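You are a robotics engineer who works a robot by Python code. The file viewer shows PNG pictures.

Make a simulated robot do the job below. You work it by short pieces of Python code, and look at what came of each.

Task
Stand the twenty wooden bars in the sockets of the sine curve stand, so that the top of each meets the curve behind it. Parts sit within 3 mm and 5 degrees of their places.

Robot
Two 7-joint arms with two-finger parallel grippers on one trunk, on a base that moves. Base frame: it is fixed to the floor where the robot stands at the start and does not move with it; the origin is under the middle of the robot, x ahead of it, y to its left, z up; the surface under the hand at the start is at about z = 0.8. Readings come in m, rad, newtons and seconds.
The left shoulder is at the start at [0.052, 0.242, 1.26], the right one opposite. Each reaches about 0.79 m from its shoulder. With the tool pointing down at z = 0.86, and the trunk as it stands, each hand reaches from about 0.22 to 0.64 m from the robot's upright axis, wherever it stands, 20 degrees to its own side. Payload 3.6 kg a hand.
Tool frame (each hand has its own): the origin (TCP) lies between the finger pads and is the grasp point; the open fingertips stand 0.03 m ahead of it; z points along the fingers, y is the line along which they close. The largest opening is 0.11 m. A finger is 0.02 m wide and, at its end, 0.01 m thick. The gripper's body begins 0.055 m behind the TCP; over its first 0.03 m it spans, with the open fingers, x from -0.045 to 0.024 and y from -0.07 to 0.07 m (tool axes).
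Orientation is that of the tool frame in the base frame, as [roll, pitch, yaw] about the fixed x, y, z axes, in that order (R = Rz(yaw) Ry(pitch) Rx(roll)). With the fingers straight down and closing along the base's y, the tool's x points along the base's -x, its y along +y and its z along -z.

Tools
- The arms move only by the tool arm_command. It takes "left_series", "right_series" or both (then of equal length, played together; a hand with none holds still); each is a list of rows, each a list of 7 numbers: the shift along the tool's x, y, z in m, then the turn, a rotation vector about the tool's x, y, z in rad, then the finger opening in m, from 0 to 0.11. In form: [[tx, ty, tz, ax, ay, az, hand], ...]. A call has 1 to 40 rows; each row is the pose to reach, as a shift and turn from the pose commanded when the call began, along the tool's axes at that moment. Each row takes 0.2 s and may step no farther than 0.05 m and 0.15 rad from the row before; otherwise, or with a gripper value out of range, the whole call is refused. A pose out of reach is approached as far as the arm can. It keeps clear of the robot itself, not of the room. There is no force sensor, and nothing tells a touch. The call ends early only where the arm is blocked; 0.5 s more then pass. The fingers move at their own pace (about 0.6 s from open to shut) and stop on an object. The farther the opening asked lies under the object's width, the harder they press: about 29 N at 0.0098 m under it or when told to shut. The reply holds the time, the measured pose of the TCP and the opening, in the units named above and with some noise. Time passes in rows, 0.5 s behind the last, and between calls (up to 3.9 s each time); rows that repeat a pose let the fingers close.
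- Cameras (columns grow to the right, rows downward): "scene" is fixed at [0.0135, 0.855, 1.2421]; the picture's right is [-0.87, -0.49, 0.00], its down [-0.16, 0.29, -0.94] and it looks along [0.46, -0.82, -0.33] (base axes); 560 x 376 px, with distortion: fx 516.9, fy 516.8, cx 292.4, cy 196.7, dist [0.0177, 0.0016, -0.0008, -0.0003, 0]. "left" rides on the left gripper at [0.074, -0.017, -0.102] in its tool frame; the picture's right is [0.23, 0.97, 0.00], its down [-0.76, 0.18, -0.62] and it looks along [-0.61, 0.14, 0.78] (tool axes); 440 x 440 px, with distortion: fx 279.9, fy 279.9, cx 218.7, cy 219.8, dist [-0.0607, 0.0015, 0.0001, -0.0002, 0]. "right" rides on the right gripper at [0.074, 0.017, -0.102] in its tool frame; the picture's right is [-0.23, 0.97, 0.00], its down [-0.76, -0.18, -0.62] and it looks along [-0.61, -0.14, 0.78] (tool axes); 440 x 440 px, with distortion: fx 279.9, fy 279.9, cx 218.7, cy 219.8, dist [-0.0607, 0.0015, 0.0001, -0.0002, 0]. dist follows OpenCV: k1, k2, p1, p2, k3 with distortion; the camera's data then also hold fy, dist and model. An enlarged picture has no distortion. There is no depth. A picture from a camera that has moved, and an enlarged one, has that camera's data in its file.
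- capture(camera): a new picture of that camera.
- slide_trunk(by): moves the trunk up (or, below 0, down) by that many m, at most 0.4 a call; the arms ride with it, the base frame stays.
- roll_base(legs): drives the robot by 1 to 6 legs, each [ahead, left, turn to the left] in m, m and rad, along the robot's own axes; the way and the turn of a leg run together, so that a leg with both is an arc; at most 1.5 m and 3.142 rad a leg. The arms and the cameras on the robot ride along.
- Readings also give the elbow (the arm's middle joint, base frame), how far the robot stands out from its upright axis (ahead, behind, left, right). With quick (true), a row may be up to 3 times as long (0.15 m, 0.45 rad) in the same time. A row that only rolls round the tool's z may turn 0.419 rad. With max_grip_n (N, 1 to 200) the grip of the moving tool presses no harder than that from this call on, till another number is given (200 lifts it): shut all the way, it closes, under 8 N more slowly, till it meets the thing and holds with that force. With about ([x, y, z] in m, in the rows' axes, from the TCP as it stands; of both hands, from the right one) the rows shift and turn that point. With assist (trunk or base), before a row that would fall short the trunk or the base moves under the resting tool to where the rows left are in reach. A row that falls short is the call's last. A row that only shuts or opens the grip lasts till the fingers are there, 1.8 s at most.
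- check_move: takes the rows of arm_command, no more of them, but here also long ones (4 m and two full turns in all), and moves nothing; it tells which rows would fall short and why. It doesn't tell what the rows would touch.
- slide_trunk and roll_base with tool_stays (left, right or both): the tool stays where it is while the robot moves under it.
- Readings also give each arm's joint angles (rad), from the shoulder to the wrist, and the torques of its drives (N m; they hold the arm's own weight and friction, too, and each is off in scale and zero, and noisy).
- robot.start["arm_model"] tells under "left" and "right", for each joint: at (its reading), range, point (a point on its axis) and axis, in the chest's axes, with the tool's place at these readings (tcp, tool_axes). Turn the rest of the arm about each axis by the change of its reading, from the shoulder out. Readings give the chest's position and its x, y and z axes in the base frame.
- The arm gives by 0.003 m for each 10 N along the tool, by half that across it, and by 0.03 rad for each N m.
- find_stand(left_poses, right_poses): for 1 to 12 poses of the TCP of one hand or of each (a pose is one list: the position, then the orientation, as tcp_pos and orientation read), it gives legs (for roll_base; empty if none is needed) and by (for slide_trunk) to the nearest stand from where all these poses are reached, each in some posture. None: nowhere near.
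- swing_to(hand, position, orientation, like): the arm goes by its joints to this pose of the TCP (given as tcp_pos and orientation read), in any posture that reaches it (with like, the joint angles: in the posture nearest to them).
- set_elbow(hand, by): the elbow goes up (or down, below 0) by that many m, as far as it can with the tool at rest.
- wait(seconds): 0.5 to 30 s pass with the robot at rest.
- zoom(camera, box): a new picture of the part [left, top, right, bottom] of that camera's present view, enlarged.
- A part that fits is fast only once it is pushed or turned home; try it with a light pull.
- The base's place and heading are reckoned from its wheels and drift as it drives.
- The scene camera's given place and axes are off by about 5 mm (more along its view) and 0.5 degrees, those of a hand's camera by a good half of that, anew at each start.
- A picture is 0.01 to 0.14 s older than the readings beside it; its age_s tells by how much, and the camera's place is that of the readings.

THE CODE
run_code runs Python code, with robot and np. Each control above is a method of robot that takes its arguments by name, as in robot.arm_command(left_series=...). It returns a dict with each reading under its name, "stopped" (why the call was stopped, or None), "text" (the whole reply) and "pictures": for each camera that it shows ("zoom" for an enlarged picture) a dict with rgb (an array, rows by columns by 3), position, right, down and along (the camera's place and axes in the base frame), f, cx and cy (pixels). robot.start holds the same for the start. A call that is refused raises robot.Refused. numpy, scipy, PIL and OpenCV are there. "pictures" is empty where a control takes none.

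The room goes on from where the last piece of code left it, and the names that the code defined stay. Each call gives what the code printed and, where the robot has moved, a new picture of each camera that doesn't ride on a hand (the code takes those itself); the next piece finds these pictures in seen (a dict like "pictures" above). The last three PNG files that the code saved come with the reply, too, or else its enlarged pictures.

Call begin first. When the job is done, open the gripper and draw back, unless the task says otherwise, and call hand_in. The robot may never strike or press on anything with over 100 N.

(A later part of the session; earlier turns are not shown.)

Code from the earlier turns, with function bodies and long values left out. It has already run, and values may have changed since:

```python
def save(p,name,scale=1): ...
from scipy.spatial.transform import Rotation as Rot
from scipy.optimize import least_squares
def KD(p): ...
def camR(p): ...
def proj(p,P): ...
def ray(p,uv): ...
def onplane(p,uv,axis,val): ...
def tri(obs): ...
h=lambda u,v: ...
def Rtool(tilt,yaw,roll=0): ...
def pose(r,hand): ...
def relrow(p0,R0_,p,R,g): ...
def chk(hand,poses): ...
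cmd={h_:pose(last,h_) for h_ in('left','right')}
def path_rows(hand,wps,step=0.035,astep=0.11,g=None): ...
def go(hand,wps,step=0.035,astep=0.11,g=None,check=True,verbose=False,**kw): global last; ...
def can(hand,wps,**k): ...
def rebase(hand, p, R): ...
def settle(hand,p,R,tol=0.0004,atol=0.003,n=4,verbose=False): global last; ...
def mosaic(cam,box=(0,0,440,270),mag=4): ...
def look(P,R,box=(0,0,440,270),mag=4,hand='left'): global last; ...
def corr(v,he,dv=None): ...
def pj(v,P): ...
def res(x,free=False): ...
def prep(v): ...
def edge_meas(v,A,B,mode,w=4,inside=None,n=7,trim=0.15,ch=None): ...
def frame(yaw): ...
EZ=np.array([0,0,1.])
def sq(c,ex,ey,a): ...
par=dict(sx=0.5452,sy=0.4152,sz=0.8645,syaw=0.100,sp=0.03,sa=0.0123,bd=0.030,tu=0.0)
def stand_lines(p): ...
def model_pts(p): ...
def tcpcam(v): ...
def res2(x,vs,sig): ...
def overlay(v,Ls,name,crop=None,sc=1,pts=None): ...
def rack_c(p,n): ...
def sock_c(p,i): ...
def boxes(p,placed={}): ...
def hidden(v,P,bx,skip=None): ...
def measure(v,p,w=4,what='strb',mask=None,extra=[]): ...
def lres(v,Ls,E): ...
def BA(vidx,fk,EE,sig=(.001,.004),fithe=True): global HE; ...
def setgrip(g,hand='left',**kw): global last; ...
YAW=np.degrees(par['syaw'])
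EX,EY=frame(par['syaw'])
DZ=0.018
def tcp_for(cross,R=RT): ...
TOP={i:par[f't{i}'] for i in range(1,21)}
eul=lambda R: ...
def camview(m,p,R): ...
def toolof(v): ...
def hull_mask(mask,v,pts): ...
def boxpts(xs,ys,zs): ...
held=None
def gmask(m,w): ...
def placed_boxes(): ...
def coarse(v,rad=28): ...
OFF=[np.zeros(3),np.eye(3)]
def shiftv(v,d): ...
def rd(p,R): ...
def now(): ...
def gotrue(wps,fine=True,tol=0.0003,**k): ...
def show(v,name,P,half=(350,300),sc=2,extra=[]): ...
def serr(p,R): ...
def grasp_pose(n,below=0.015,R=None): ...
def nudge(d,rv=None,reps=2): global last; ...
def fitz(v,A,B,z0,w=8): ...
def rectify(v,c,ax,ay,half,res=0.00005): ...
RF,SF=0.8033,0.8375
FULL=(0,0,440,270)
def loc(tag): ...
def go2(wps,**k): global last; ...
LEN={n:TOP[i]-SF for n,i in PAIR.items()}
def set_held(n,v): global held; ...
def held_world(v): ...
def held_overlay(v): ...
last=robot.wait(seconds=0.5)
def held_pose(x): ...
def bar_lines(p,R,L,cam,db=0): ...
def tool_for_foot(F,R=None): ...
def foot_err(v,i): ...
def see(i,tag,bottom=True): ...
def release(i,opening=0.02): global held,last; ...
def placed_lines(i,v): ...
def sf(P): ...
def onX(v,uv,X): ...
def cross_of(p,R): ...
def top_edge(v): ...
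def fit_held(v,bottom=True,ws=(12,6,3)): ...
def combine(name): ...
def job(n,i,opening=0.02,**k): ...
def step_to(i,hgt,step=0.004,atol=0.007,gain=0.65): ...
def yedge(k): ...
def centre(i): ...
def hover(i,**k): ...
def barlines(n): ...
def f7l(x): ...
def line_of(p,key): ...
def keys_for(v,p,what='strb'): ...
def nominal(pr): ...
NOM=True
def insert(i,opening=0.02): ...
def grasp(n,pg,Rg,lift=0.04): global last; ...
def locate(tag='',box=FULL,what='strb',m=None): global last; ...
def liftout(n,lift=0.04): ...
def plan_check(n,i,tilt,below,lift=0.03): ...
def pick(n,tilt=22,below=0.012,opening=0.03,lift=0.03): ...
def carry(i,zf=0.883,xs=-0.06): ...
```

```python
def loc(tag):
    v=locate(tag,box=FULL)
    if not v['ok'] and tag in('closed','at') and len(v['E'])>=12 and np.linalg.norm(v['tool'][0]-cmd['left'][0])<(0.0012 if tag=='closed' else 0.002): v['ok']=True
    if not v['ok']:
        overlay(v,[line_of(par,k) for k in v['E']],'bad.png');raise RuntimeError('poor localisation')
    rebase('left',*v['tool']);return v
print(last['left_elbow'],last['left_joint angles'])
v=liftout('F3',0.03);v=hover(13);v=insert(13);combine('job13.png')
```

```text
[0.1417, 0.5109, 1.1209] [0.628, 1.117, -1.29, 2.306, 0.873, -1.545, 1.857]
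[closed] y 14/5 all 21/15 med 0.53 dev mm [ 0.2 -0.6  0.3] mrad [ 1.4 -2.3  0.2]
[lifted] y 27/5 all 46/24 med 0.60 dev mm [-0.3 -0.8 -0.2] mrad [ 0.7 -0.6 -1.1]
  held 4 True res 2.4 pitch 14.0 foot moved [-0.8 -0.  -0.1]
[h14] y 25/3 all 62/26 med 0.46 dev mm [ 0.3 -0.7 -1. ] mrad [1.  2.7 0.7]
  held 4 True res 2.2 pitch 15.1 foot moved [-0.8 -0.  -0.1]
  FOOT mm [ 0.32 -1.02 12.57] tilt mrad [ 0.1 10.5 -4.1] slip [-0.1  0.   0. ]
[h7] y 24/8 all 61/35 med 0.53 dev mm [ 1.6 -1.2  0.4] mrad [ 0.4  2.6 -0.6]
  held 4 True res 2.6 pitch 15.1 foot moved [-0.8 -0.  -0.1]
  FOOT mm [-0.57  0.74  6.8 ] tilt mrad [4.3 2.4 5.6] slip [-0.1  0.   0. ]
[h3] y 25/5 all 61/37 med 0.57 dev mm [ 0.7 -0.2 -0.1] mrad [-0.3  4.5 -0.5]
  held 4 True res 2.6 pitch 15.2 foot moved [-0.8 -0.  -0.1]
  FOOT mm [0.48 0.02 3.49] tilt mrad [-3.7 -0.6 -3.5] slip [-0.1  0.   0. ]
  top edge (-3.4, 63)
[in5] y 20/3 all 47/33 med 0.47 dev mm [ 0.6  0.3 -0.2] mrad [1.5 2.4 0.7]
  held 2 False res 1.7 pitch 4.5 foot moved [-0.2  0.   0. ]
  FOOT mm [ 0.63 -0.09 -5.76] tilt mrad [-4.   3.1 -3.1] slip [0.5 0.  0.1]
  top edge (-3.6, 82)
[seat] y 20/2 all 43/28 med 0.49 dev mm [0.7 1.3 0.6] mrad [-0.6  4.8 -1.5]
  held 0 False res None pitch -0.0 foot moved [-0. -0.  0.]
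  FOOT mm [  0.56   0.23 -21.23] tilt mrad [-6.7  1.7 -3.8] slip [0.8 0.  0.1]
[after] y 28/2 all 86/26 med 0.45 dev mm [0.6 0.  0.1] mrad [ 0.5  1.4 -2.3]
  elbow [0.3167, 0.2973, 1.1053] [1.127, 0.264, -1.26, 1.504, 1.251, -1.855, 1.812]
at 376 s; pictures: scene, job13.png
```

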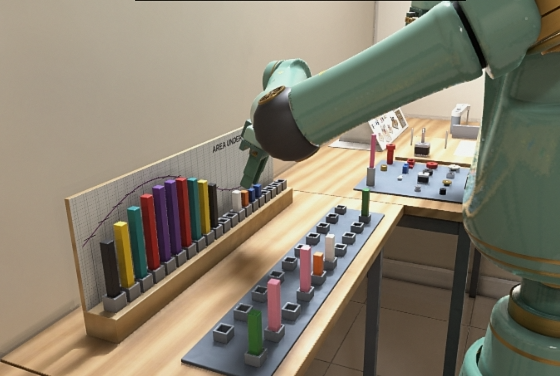

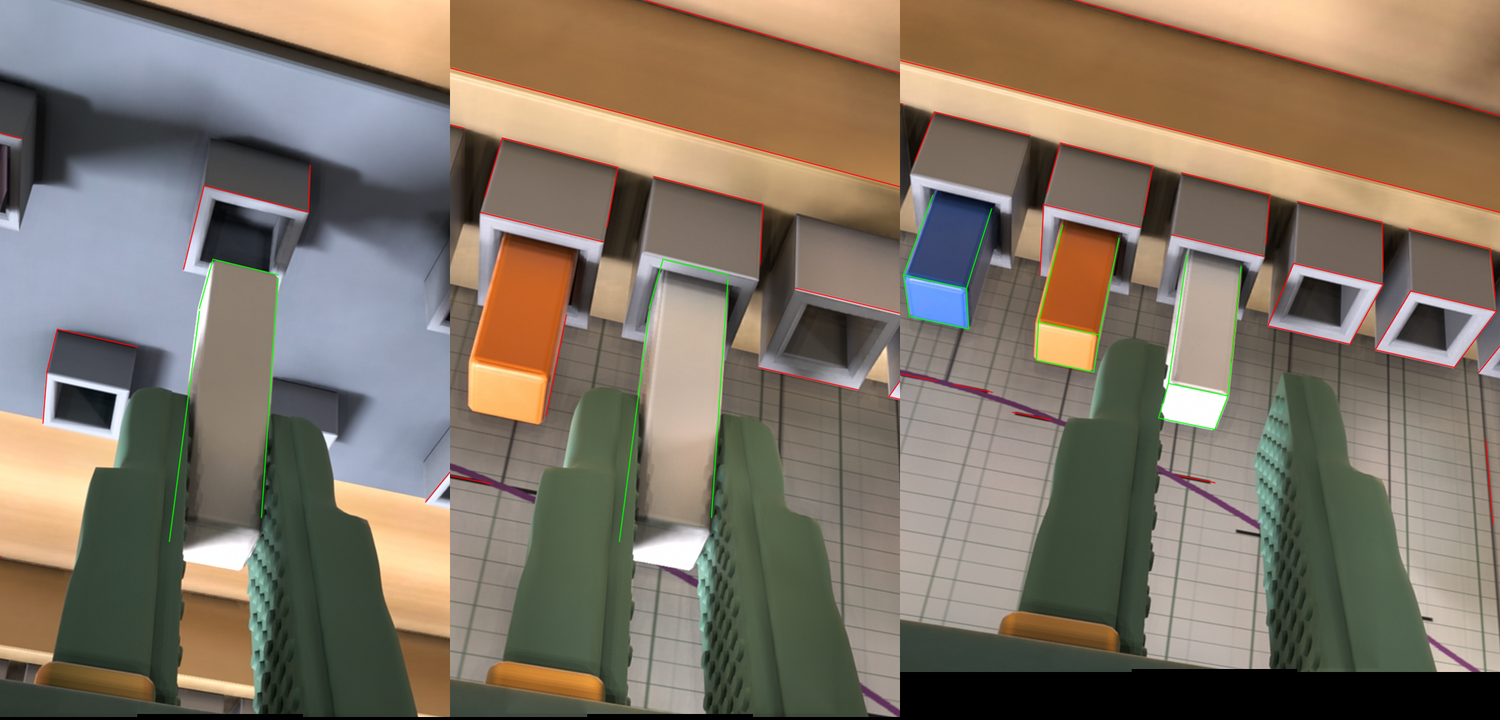

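```python
v=job('F1',12,below=0.012)
```

```text
===== F1 -> 12
[pre F1] y 18/2 all 35/22 med 0.38 dev mm [-0.9 -1.7 -0. ] mrad [ 0.4 -3.  -0.5]
[at] y 13/5 all 27/16 med 0.41 dev mm [-1.2  0.1 -0.5] mrad [-1.4  1.2  0.3]
  grasp err [ 0.72 -0.26 -0.28] [-4.   4.9 -4.9]
  width 0.0137
[closed] y 14/6 all 26/18 med 0.53 dev mm [-1.  -0.1 -0.7] mrad [ 3.7 -2.8  2. ]
[lifted] y 18/3 all 39/28 med 0.26 dev mm [-1.2 -1.5 -0.2] mrad [ 2.2 -3.8  0.9]
  held 4 True res 0.9 pitch 3.7 foot moved [-0.2 -0.  -0. ]
[h14] y 23/3 all 59/33 med 0.37 dev mm [0.3 0.6 1.4] mrad [1.4 2.8 1.2]
  held 5 True res 1.8 pitch 4.9 foot moved [-0.3 -0.  -0. ]
  FOOT mm [ 1.83  2.31 14.15] tilt mrad [0.6 5.9 2.3] slip [-0.1 -0.  -0. ]
[h7] y 22/4 all 56/30 med 0.38 dev mm [0.  0.5 0.7] mrad [2.2 4.  2. ]
  held 4 True res 1.7 pitch 4.2 foot moved [-0.3 -0.  -0. ]
  FOOT mm [1.26 1.14 7.07] tilt mrad [1.5 9.  3.1] slip [-0. -0. -0.]
[h3] y 20/7 all 56/32 med 0.40 dev mm [-0.3 -0.6  0.3] mrad [ 0.2  1.1 -0.5]
  held 4 True res 1.9 pitch 4.3 foot moved [-0.3 -0.  -0. ]
  FOOT mm [0.36 0.13 2.73] tilt mrad [-0.8  0.3  2.6] slip [-0. -0. -0.]
  top edge (-2.3, 22)
[in5] y 20/2 all 54/33 med 0.39 dev mm [ 0.8 -0.1 -0.5] mrad [ 0.7  2.3 -0.5]
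  held 3 False res 1.8 pitch 1.9 foot moved [-0.1 -0.   0. ]
  FOOT mm [ 0.46 -0.04 -4.43] tilt mrad [-0.2  1.5  2.6] slip [0.1 0.  0. ]
  top edge (-2.3, 42)
[seat] y 18/5 all 42/32 med 0.35 dev mm [-1.1 -0.1  0.5] mrad [1.5 2.2 0.9]
  held 0 False res None pitch 0.0 foot moved [0. 0. 0.]
  FOOT mm [ -0.04   0.24 -20.6 ] tilt mrad [-1.2 -0.7  2.3] slip [0.2 0.  0. ]
[after] y 27/5 all 85/35 med 0.48 dev mm [ 1.  -0.8  1.1] mrad [ 1.6  0.1 -0.5]
  elbow [0.3197, 0.3258, 1.1161] [1.152, 0.351, -1.257, 1.576, 1.323, -1.878, 1.815]
at 401 s; pictures: scene, job12.png
```

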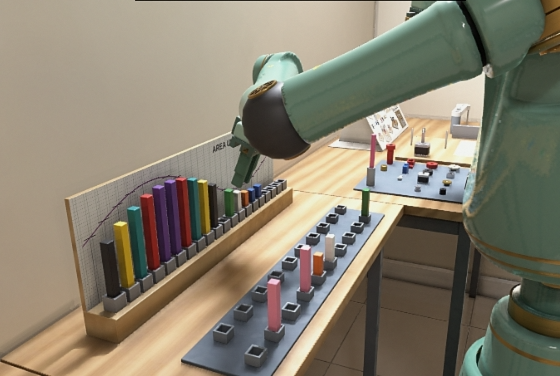

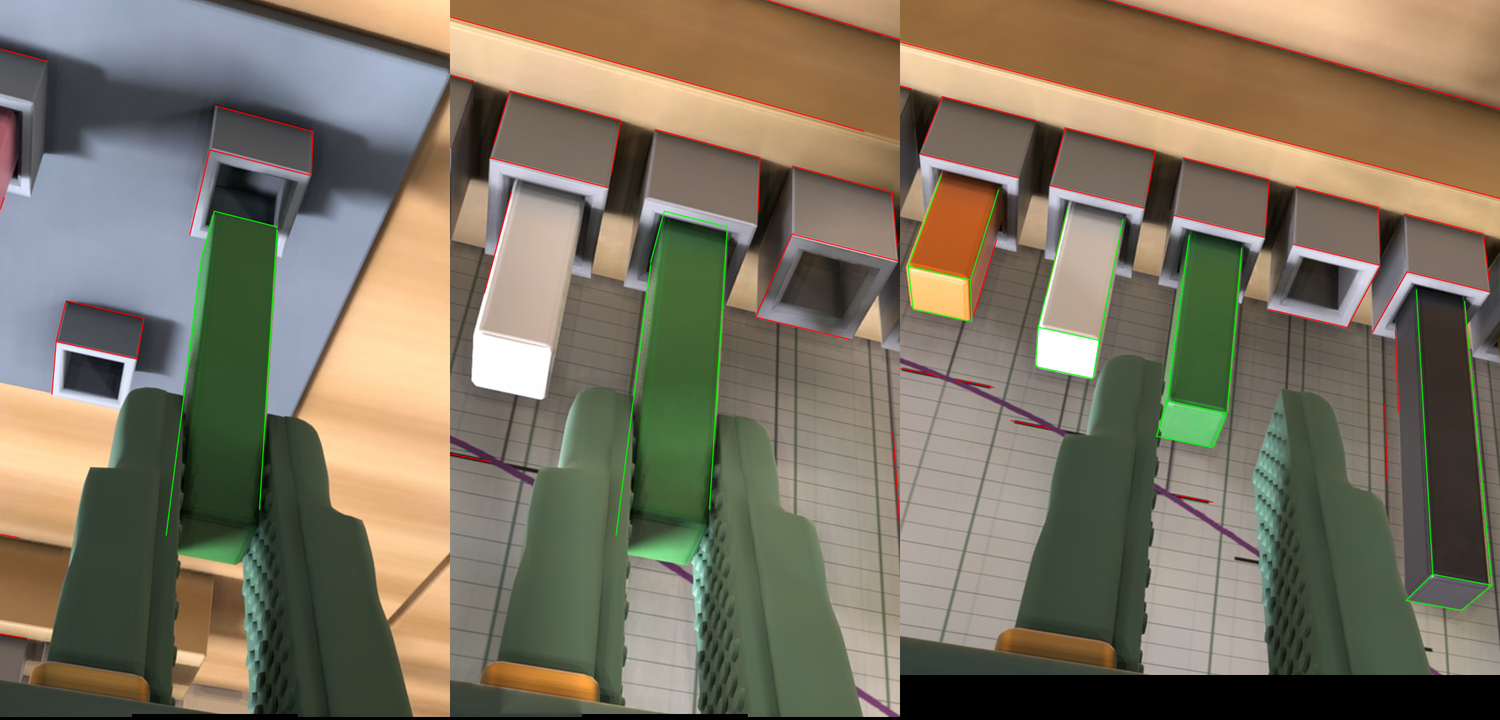

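```python
DZ=0.024
print(plan_check('F2',11,28,0.006,lift=0.024))
v=pick('F2',tilt=28,below=0.006,lift=0.024);print(held['p']);v=hover(11)
show(v,'o2.png',sock_c(par,11)+EZ*0.04,(350,400),2,held_overlay(v))
```

```text
left hand would fall short: row 2 (row 2: joint 4 at its end (1 is at the shoulder); short by 0.003 m and 0.0 rad; another posture of the arm reaches the last pose; with assist the robot looks for a place from 
[pre F2] y 31/6 all 68/49 med 0.69 dev mm [-0.1 -0.2 -0.1] mrad [ 1.1 -1.7  0.8]
[at] y 28/9 all 57/44 med 0.79 dev mm [-0.8 -0.1  0.1] mrad [ 1.  -2.5  0.6]
  grasp err [-0.34 -0.19 -0.79] [-0.9 -4.3  4.7]
  width 0.0132
[closed] y 25/8 all 54/37 med 0.53 dev mm [-0.7 -0.  -0. ] mrad [ 0.8 -1.9  0.9]
[lifted] y 25/10 all 58/41 med 0.65 dev mm [-0.2 -0.4  0.2] mrad [ 1.1 -1.2 -0.9]
  held 5 True res 0.8 pitch 4.4 foot moved [-0.3 -0.  -0. ]
[-0.0036 -0.      0.0179]
[h14] y 24/4 all 62/31 med 0.39 dev mm [0.9 0.1 0.4] mrad [1.3 3.9 0.2]
  held 8 True res 1.0 pitch 5.0 foot moved [-0.4  0.   0. ]
  FOOT mm [ 0.75 -0.31 13.26] tilt mrad [ 2.6 11.5 -5.7] slip [-0.1  0.   0. ]
[h7] y 24/3 all 60/34 med 0.46 dev mm [ 0.8 -1.  -1.3] mrad [ 1.8  3.3 -1.6]
  held 7 True res 1.1 pitch 5.1 foot moved [-0.4  0.   0. ]
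  FOOT mm [ 0.01 -0.27  7.31] tilt mrad [-1.6 -0.3  4.1] slip [-0.1  0.   0. ]
[h3] y 23/3 all 57/32 med 0.41 dev mm [-0.1  0.5  0.4] mrad [ 1.8  3.1 -1.8]
  held 7 True res 1.0 pitch 5.0 foot moved [-0.4  0.  -0. ]
  FOOT mm [-0.79 -0.15  2.94] tilt mrad [-1.6  1.6  3.8] slip [-0.1  0.   0. ]
  top edge (-2.7, 56)
at 417 s; pictures: scene, o1.png, o2.png
```

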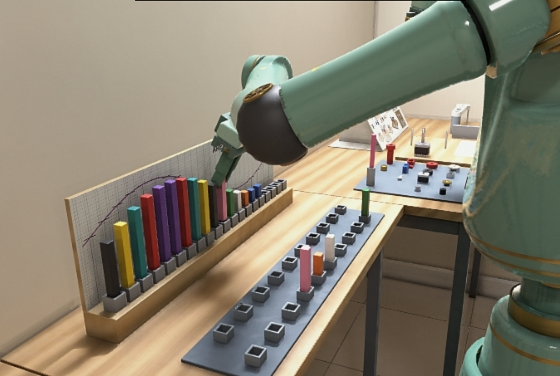

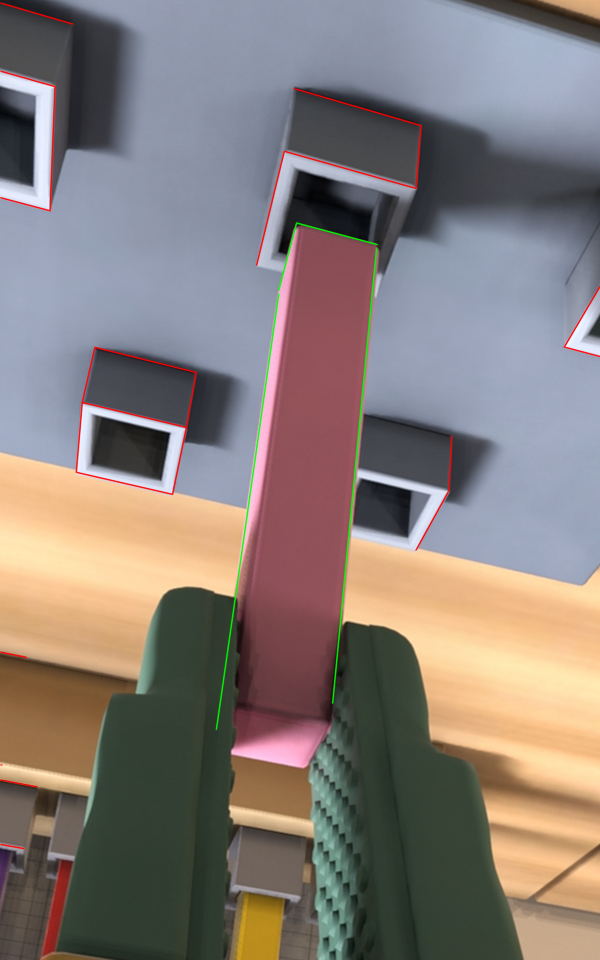

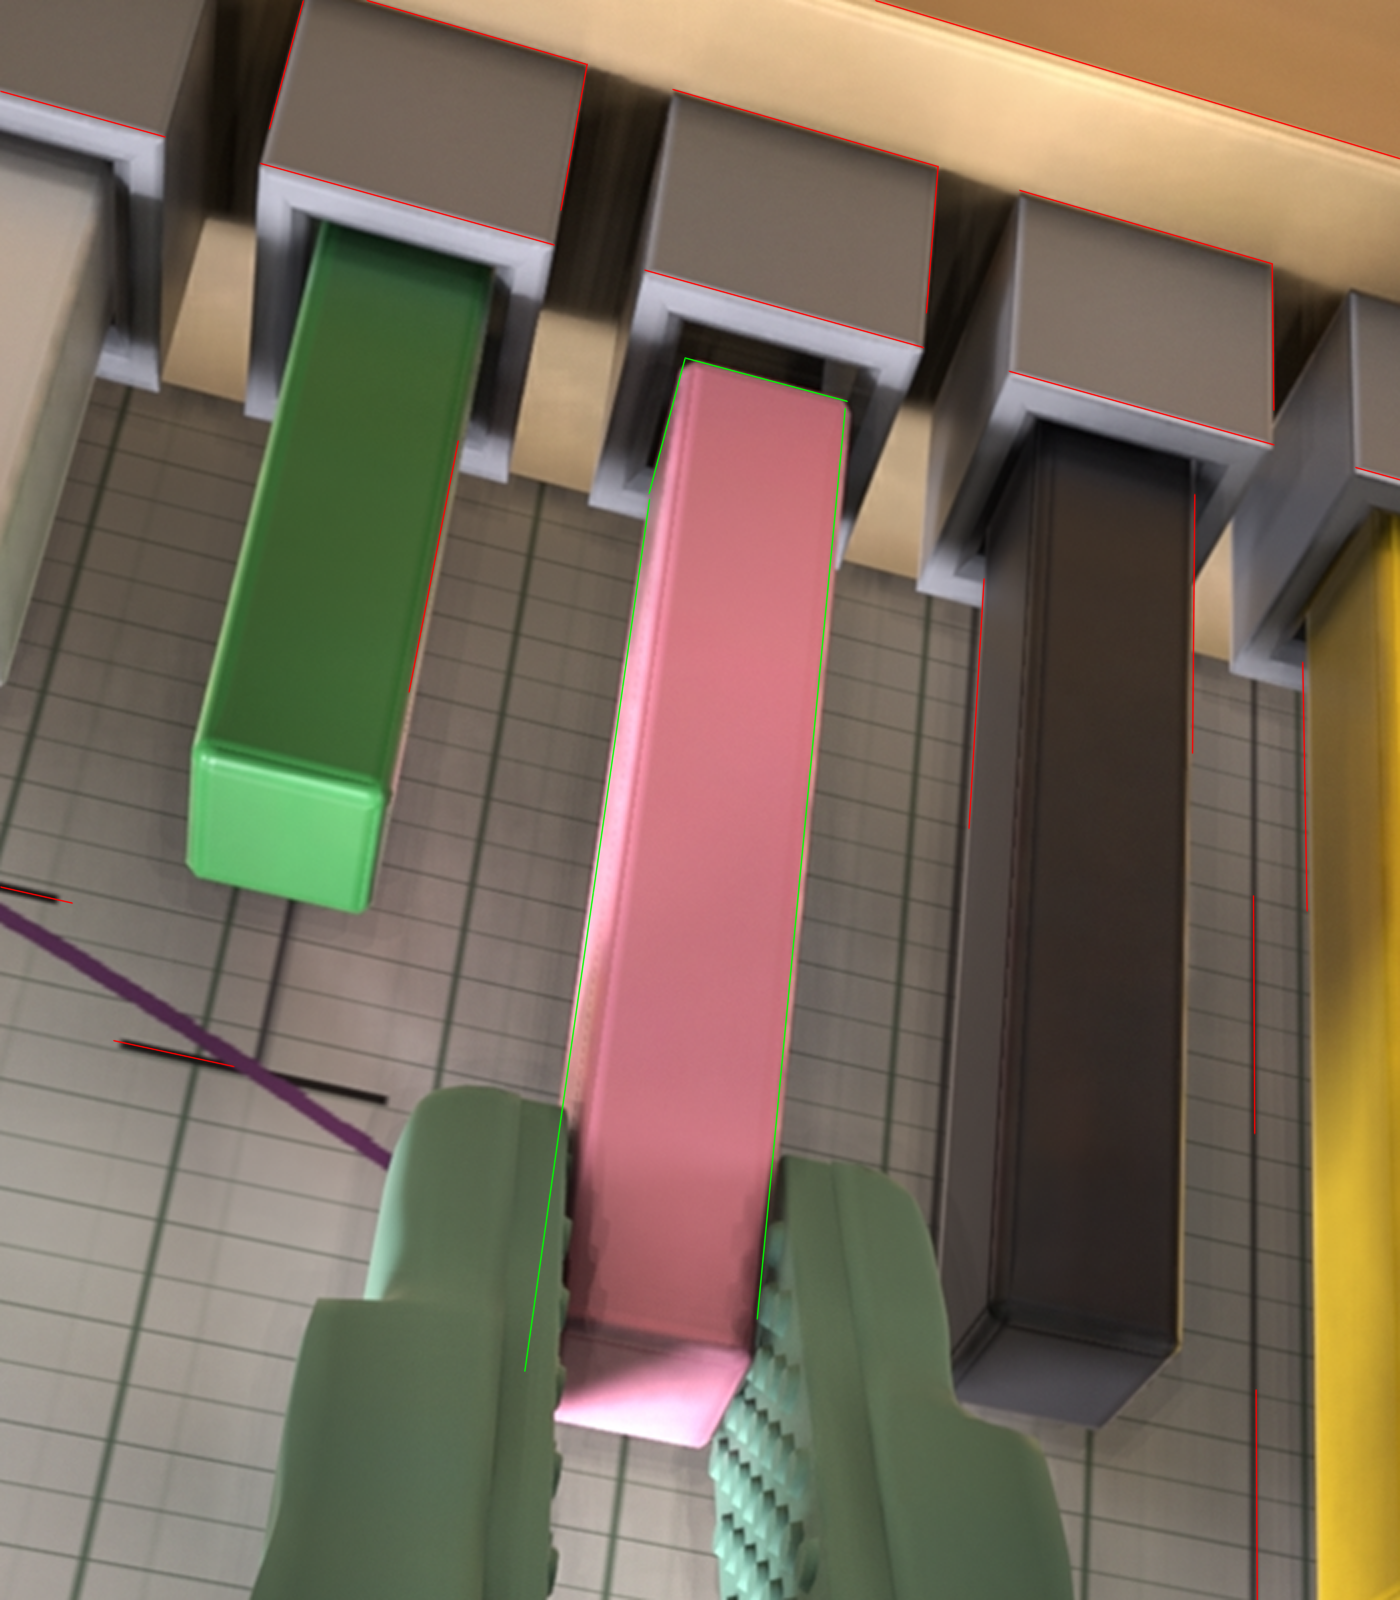

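```python
v=insert(11,opening=0.0175);combine('job11.png')
DZ=0.018
v=job('F5',17,tilt=28,below=0.008)
```

```text
[in5] y 21/4 all 56/31 med 0.42 dev mm [-1.  -0.1 -0.3] mrad [-0.1  2.9 -1.7]
  held 6 False res 0.8 pitch 6.7 foot moved [-0.5  0.   0. ]
  FOOT mm [ 0.19  0.07 -5.21] tilt mrad [-1.7  1.7  2.8] slip [-0.2  0.   0. ]
  top edge (-2.6, 72)
[seat] y 18/4 all 51/31 med 0.41 dev mm [ 1.2 -0.4 -0.1] mrad [ 0.9  4.7 -1.8]
  held 4 False res 0.8 pitch 0.6 foot moved [-0. -0.  0.]
  FOOT mm [ -0.19  -0.31 -21.18] tilt mrad [-2.3  3.2  3.8] slip [0.3 0.  0. ]
[after] y 28/3 all 87/53 med 0.48 dev mm [ 0.7 -0.4 -0.2] mrad [ 0.4  4.4 -1.8]
  elbow [0.3073, 0.3579, 1.1179] [1.117, 0.468, -1.23, 1.784, 1.255, -1.93, 1.888]
===== F5 -> 17
[pre F5] y 33/12 all 66/40 med 0.46 dev mm [-0.7 -1.1 -0.5] mrad [ 2.2 -1.1  2.6]
[at] y 18/8 all 36/24 med 0.35 dev mm [-1.3 -1.4 -0.2] mrad [1.5 1.  1.5]
  grasp err [1.25 0.15 0.3 ] [ 3.5  1.1 -2.5]
  width 0.0131
[closed] y 20/8 all 37/22 med 0.51 dev mm [-1.3 -1.3 -0.3] mrad [0.8 0.7 0.8]
[lifted] y 31/11 all 63/38 med 0.30 dev mm [-0.3 -0.1 -1. ] mrad [1.2 0.2 0.8]
  held 4 True res 1.5 pitch 4.0 foot moved [-0.2 -0.  -0.1]
[h14] y 20/4 all 56/28 med 0.44 dev mm [ 1.   0.5 -0.1] mrad [-3.3 16.  -2.2]
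Traceback (most recent call last):
  File "code34", line 10, in job
    print('=====',n,'->',i);pick(n,**k);hover(i);v=insert(i,opening);combine(f'job{i}.png');return v
                                        ~~~~~^^^
  File "code38", line 11, in hover
    carry(i,**k);v,e,r=see(i,'h14')
                       ~~~^^^^^^^^^
  File "code27", line 4, in see
    v=loc(tag);keep={k:held[k].copy() for k in('x','p','R')};fit_held(v,bottom,ws=(8,4))
  File "code52", line 6, in loc
    overlay(v,[line_of(par,k) for k in v['E']],'bad.png');raise RuntimeError('poor localisation')
                                                          ^^^^^^^^^^^^^^^^^^^^^^^^^^^^^^^^^^^^^^^
RuntimeError: poor localisation
at 437 s; pictures: scene, job11.png, o1.png, bad.png
```

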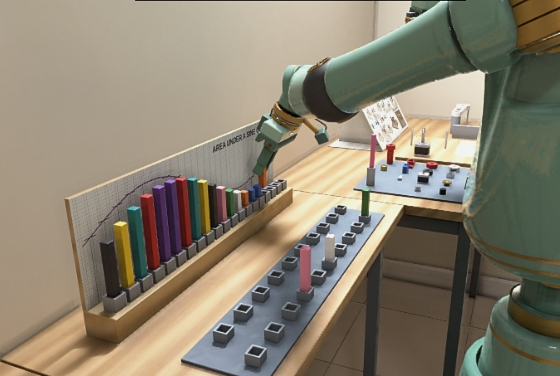

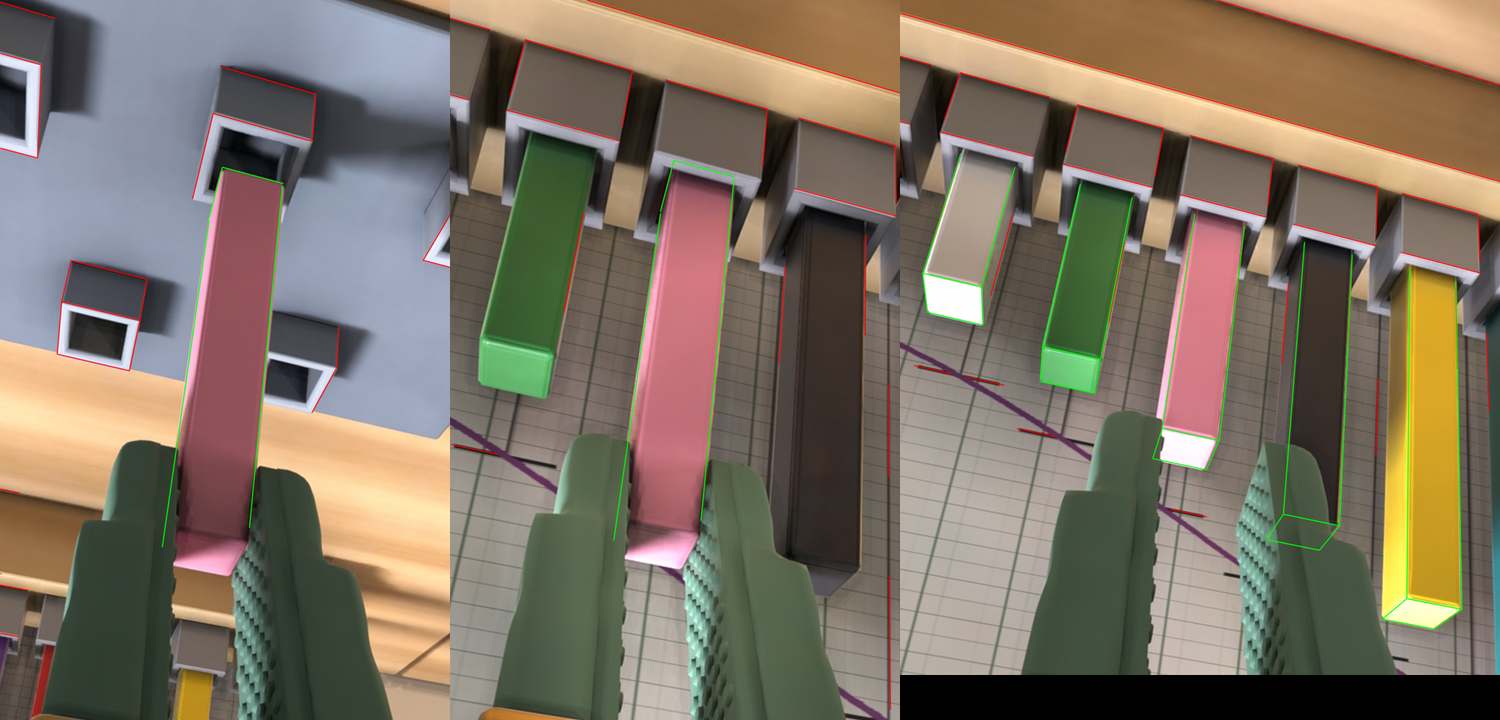

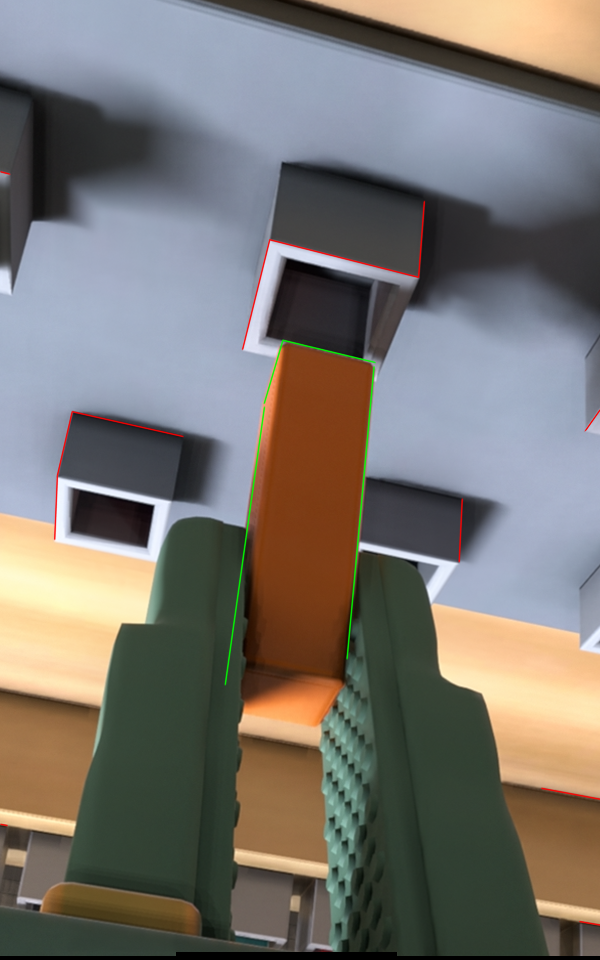

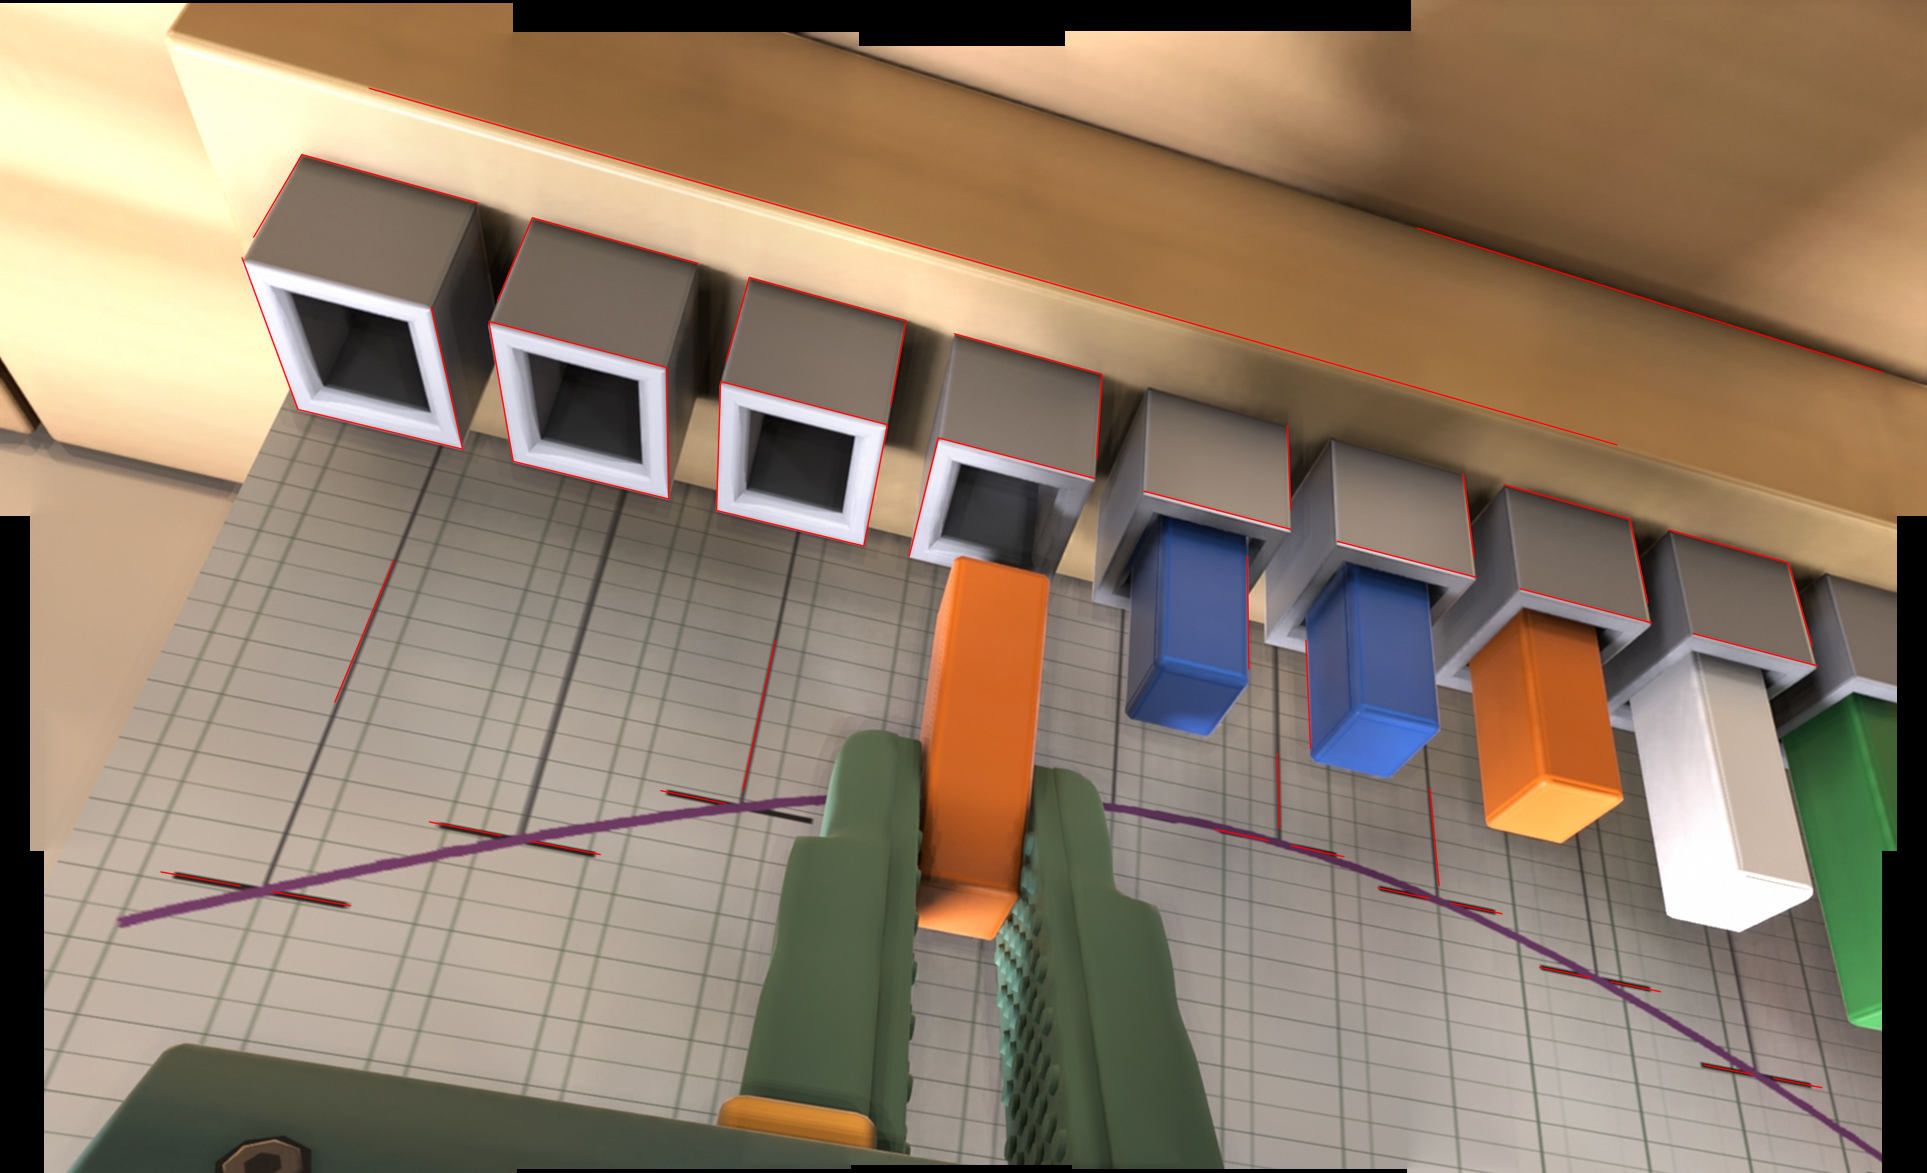

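```python
def locate(tag='',box=FULL,what='strb',m=None):
    global last
    if m is None: m=mosaic('left',box);prep(m);m['mask']=gmask(m,last['left_gripper_width'])
    pr,Rr=pose(last,'left');op,oR=nominal(pr) if NOM else (OFF[0],OFF[1]);p0=pr+op;R0_=oR@Rr
    sig=np.array([.002]*3+[.005,.012,.005])
    V=lambda d:camview(m,p0+d[:3],Rot.from_rotvec(d[3:]).as_matrix()@R0_)
    def refine(d,ws):
        for w in ws:
            E=measure(V(d),par,w,what,extra=placed_boxes());Ls={k:line_of(par,k) for k in E}
            s=least_squares(lambda x:np.r_[lres(V(x),Ls,E),x/sig*0.7],d,loss='cauchy',f_scale=max(0.8,w/5),x_scale=[.001]*3+[.004]*3);d=s.x
        r_=abs(s.fun[:-6]).reshape(-1,2).max(1)
        return d,E,r_,sum(yedge(k) and q<2 for k,q in zip(E,r_)),sum((not yedge(k)) and q<2 for k,q in zip(E,r_))
    v0=V(np.zeros(6));cands=[];up=np.cross(v0['along'],EY);up/=np.linalg.norm(up)
    for dy,du,dp in[(a,b,0) for a in(-2,0,2) for b in(-2,0,2)]+[(-4,0,0),(4,0,0),(0,4,0),(0,-4,0),(0,0,15),(0,2,15),(0,-2,15),(2,0,15),(-2,0,15)]:
        dd,_,_,n1,n2=refine(np.r_[(EY*dy+up*du)*1e-3,EY*dp*1e-3],(9,5,3));cands.append((n1,n2,dd))
    best=max(cands,key=lambda c:c[0]+c[1]);P0=v0['position']+v0['along']*0.17
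    far=lambda c:np.abs(pj(V(c[2]),P0)-pj(V(best[2]),P0))[0]
    rival=max([c[0] for c in cands if far(c)[0]>8],default=0);rival2=max([c[0]+c[1] for c in cands if far(c)[1]>8],default=0)
    d,E,r_,ny,nx=refine(best[2],(5,4,3))
    v=V(d);p,R=toolof(v);v['E']=E
    v['ok']=len(E)>=16 and np.median(r_)<1.0 and ny>=7 and ny>1.3*rival and nx+ny>1.2*rival2 and abs(d[:3]).max()<0.004 and abs(d[3:]).max()<0.028
    if v['ok']: OFF[0]=p-pr;OFF[1]=R@Rr.T
    print(f"[{tag}] y {ny}/{rival} all {nx+ny}/{rival2} med {np.median(r_):.2f} dev mm {np.round(d[:3]*1e3,1)} mrad {np.round(d[3:]*1e3,1)}")
    v['tool']=(p,R);return v
v,e,r=see(17,'h14');v=centre(17);v=insert(17);combine('job17.png')
```

```text
[h14] y 20/6 all 56/30 med 0.45 dev mm [ 1.   0.5 -0.1] mrad [-3.2 16.1 -2.2]
  held 4 True res 2.2 pitch 1.3 foot moved [-0.1 -0.  -0. ]
  FOOT mm [ 1.84  0.93 12.8 ] tilt mrad [ 1.2 22.1  4.8] slip [ 0.1 -0.   0. ]
[h7] y 20/12 all 55/29 med 0.54 dev mm [ 1.2  0.8 -0.1] mrad [-1.  14.9 -2.4]
  held 4 True res 2.3 pitch 1.4 foot moved [-0.1 -0.  -0. ]
  FOOT mm [0.58 0.31 7.03] tilt mrad [-1.3  6.7 -0.8] slip [ 0.1 -0.   0. ]
[h3] y 22/11 all 58/27 med 0.63 dev mm [ 0.7 -0.   0.2] mrad [-2.3  3.7 -0.9]
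  held 4 True res 2.5 pitch 1.2 foot moved [-0.1 -0.  -0. ]
  FOOT mm [-0.31  1.01  2.52] tilt mrad [-1.1 -3.3 -1.8] slip [ 0.1 -0.   0. ]
[h3] y 22/11 all 58/28 med 0.65 dev mm [ 0.9 -0.1  0.2] mrad [-2.3  3.8 -0.6]
  held 4 True res 2.6 pitch 1.1 foot moved [-0. -0. -0.]
  FOOT mm [0.32 0.57 2.15] tilt mrad [-1.1 -3.2 -1.5] slip [ 0.1 -0.   0. ]
  top edge (-0.3, 52)
[in5] y 21/4 all 51/29 med 0.75 dev mm [ 0.6  1.3 -0.2] mrad [-0.7  1.3 -0.4]
  held 1 False res 0.9 pitch 1.8 foot moved [-0.1  0.   0. ]
  FOOT mm [-0.34 -0.28 -5.28] tilt mrad [ 0.3 -5.9 -1.3] slip [0.1 0.  0.1]
  top edge (-0.3, 46)
[seat] y 17/3 all 46/27 med 0.38 dev mm [ 0.6  0.2 -0.7] mrad [-0.3  3.   0.2]
  held 0 False res None pitch -0.0 foot moved [0. 0. 0.]
  FOOT mm [ -0.05  -0.33 -20.07] tilt mrad [ 0.8 -4.2 -0.7] slip [0.2 0.  0.1]
[after] y 27/2 all 80/26 med 0.60 dev mm [ 1.2  0.3 -0.1] mrad [-0.9  4.1 -1.1]
  elbow [0.326, 0.1812, 1.1144] [1.166, -0.112, -1.344, 1.126, 1.058, -1.747, 1.845]
at 445 s; pictures: scene, job17.png
```

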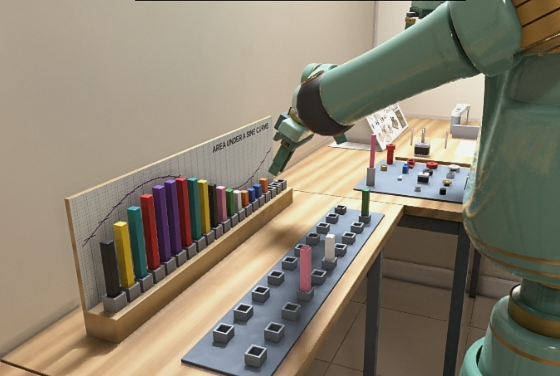

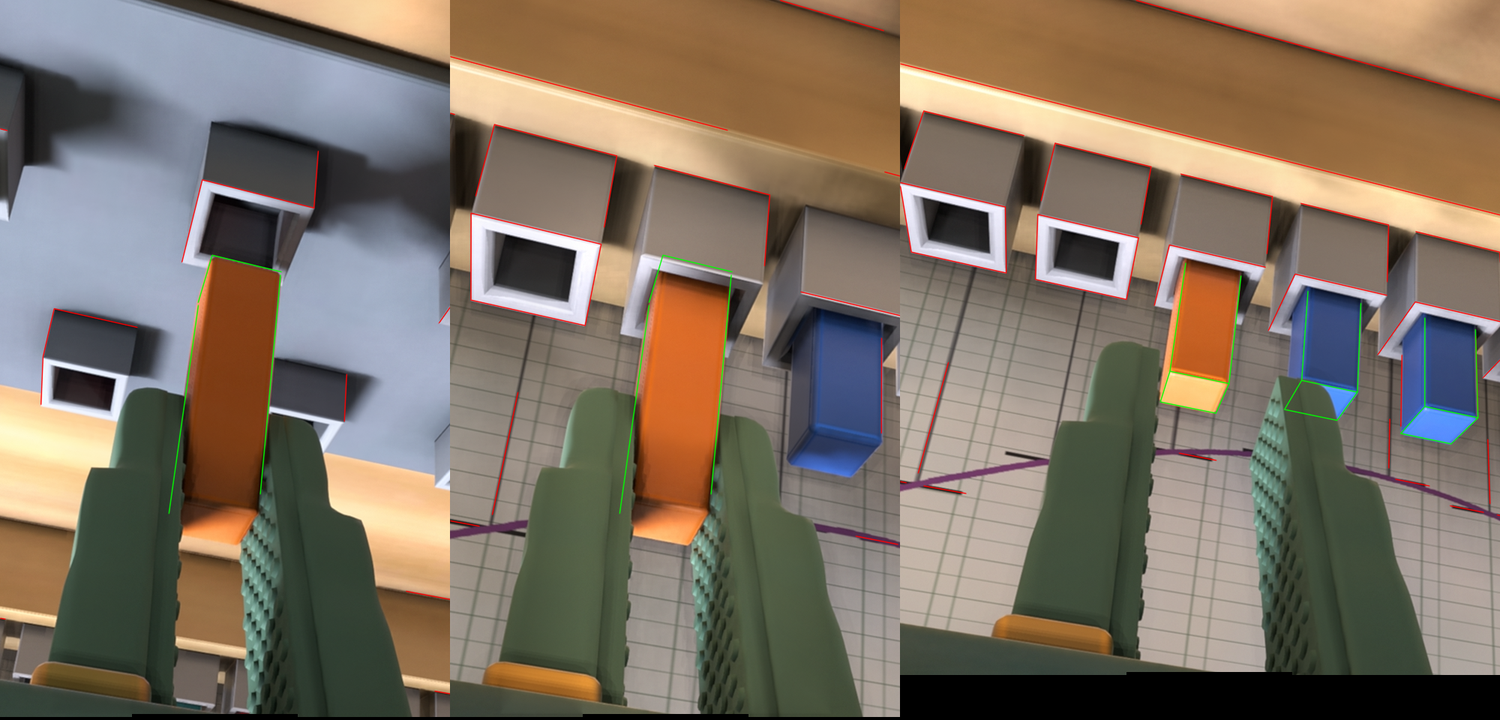

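```python
print(plan_check('F6',18,35,0.012))
v=job('F6',18,tilt=35,below=0.012)
```

```text
every row is in reach
===== F6 -> 18
[pre F6] y 50/17 all 107/81 med 0.52 dev mm [-0.5  0.6 -0.8] mrad [ 2.  -1.7  0.5]
[at] y 20/8 all 52/33 med 0.28 dev mm [-0.7 -0.2 -0.5] mrad [ 1.8 -2.7 -0.8]
  grasp err [-0.83  0.86 -0.66] [ 1.5 -4.4 -2.5]
[at] y 21/7 all 54/35 med 0.25 dev mm [-0.3 -0.1 -0.2] mrad [ 1.6 -2.6 -0.5]
  grasp err [-0.08  0.65 -0.67] [ 1.4 -4.3 -2.3]
  width 0.0136
[closed] y 21/7 all 57/37 med 0.28 dev mm [-1.1 -0.3  0.2] mrad [ 1.2 -2.   0.3]
[lifted] y 47/18 all 102/84 med 0.52 dev mm [-0.9 -0.4 -0.9] mrad [ 2.5 -1.4  1. ]
  held 3 True res 2.5 pitch 7.0 foot moved [-0.4 -0.  -0.1]
[h14] y 18/3 all 52/27 med 0.67 dev mm [ 1.7  1.4 -0.3] mrad [-4.2 15.3 -4.2]
  held 4 True res 2.3 pitch 7.8 foot moved [-0.4 -0.  -0.1]
  FOOT mm [ 1.86  0.34 13.74] tilt mrad [-8.3 27.2  4.4] slip [-0.  0.  0.]
[h7] y 18/3 all 52/31 med 0.76 dev mm [ 1.9  0.8 -0. ] mrad [-3.7 15.6 -2.9]
  held 4 True res 2.1 pitch 9.4 foot moved [-0.5 -0.  -0.1]
  FOOT mm [1.45 0.98 7.38] tilt mrad [ 5.9 -1.6 -1.4] slip [-0.1  0.  -0. ]
[h3] y 19/10 all 51/24 med 0.67 dev mm [2.8 0.8 0.4] mrad [-2.6 16.5 -2.4]
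  held 4 True res 2.5 pitch 8.9 foot moved [-0.5 -0.  -0.1]
  FOOT mm [0.32 0.76 2.67] tilt mrad [ 7.2 -1.  -0.8] slip [-0.1  0.  -0. ]
  top edge (0.4, 65)
[in5] y 19/3 all 45/23 med 0.72 dev mm [0.4 0.3 0.3] mrad [-2.9  5.9 -3.9]
  held 2 False res 1.3 pitch 0.4 foot moved [-0. -0.  0.]
  FOOT mm [-0.11  0.17 -4.89] tilt mrad [  5.7 -11.4  -2.4] slip [0.4 0.  0.1]
  top edge (0.5, 67)
[seat] y 19/3 all 48/21 med 0.58 dev mm [ 0.2 -0.1  1.3] mrad [-0.1  2.8 -2. ]
  held 0 False res None pitch 0.0 foot moved [ 0. -0. -0.]
  FOOT mm [  0.32   0.29 -21.27] tilt mrad [  8.1 -14.8  -0.4] slip [0.4 0.  0.1]
[after] y 21/19 all 69/32 med 0.46 dev mm [0.9 0.  1.5] mrad [-0.5 13.   0.9]
Traceback (most recent call last):
  File "code57", line 3, in <module>
    v=job('F6',18,tilt=35,below=0.012)
  File "code34", line 10, in job
    print('=====',n,'->',i);pick(n,**k);hover(i);v=insert(i,opening);combine(f'job{i}.png');return v
                                                   ~~~~~~^^^^^^^^^^^
  File "code45", line 10, in insert
    release(i,opening);v=loc('after')
                         ~~~^^^^^^^^^
  File "code52", line 6, in loc
    overlay(v,[line_of(par,k) for k in v['E']],'bad.png');raise RuntimeError('poor localisation')
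                                                          ^^^^^^^^^^^^^^^^^^^^^^^^^^^^^^^^^^^^^^^
RuntimeError: poor localisation
at 468 s; pictures: scene, o1.png, o2.png, bad.png
```

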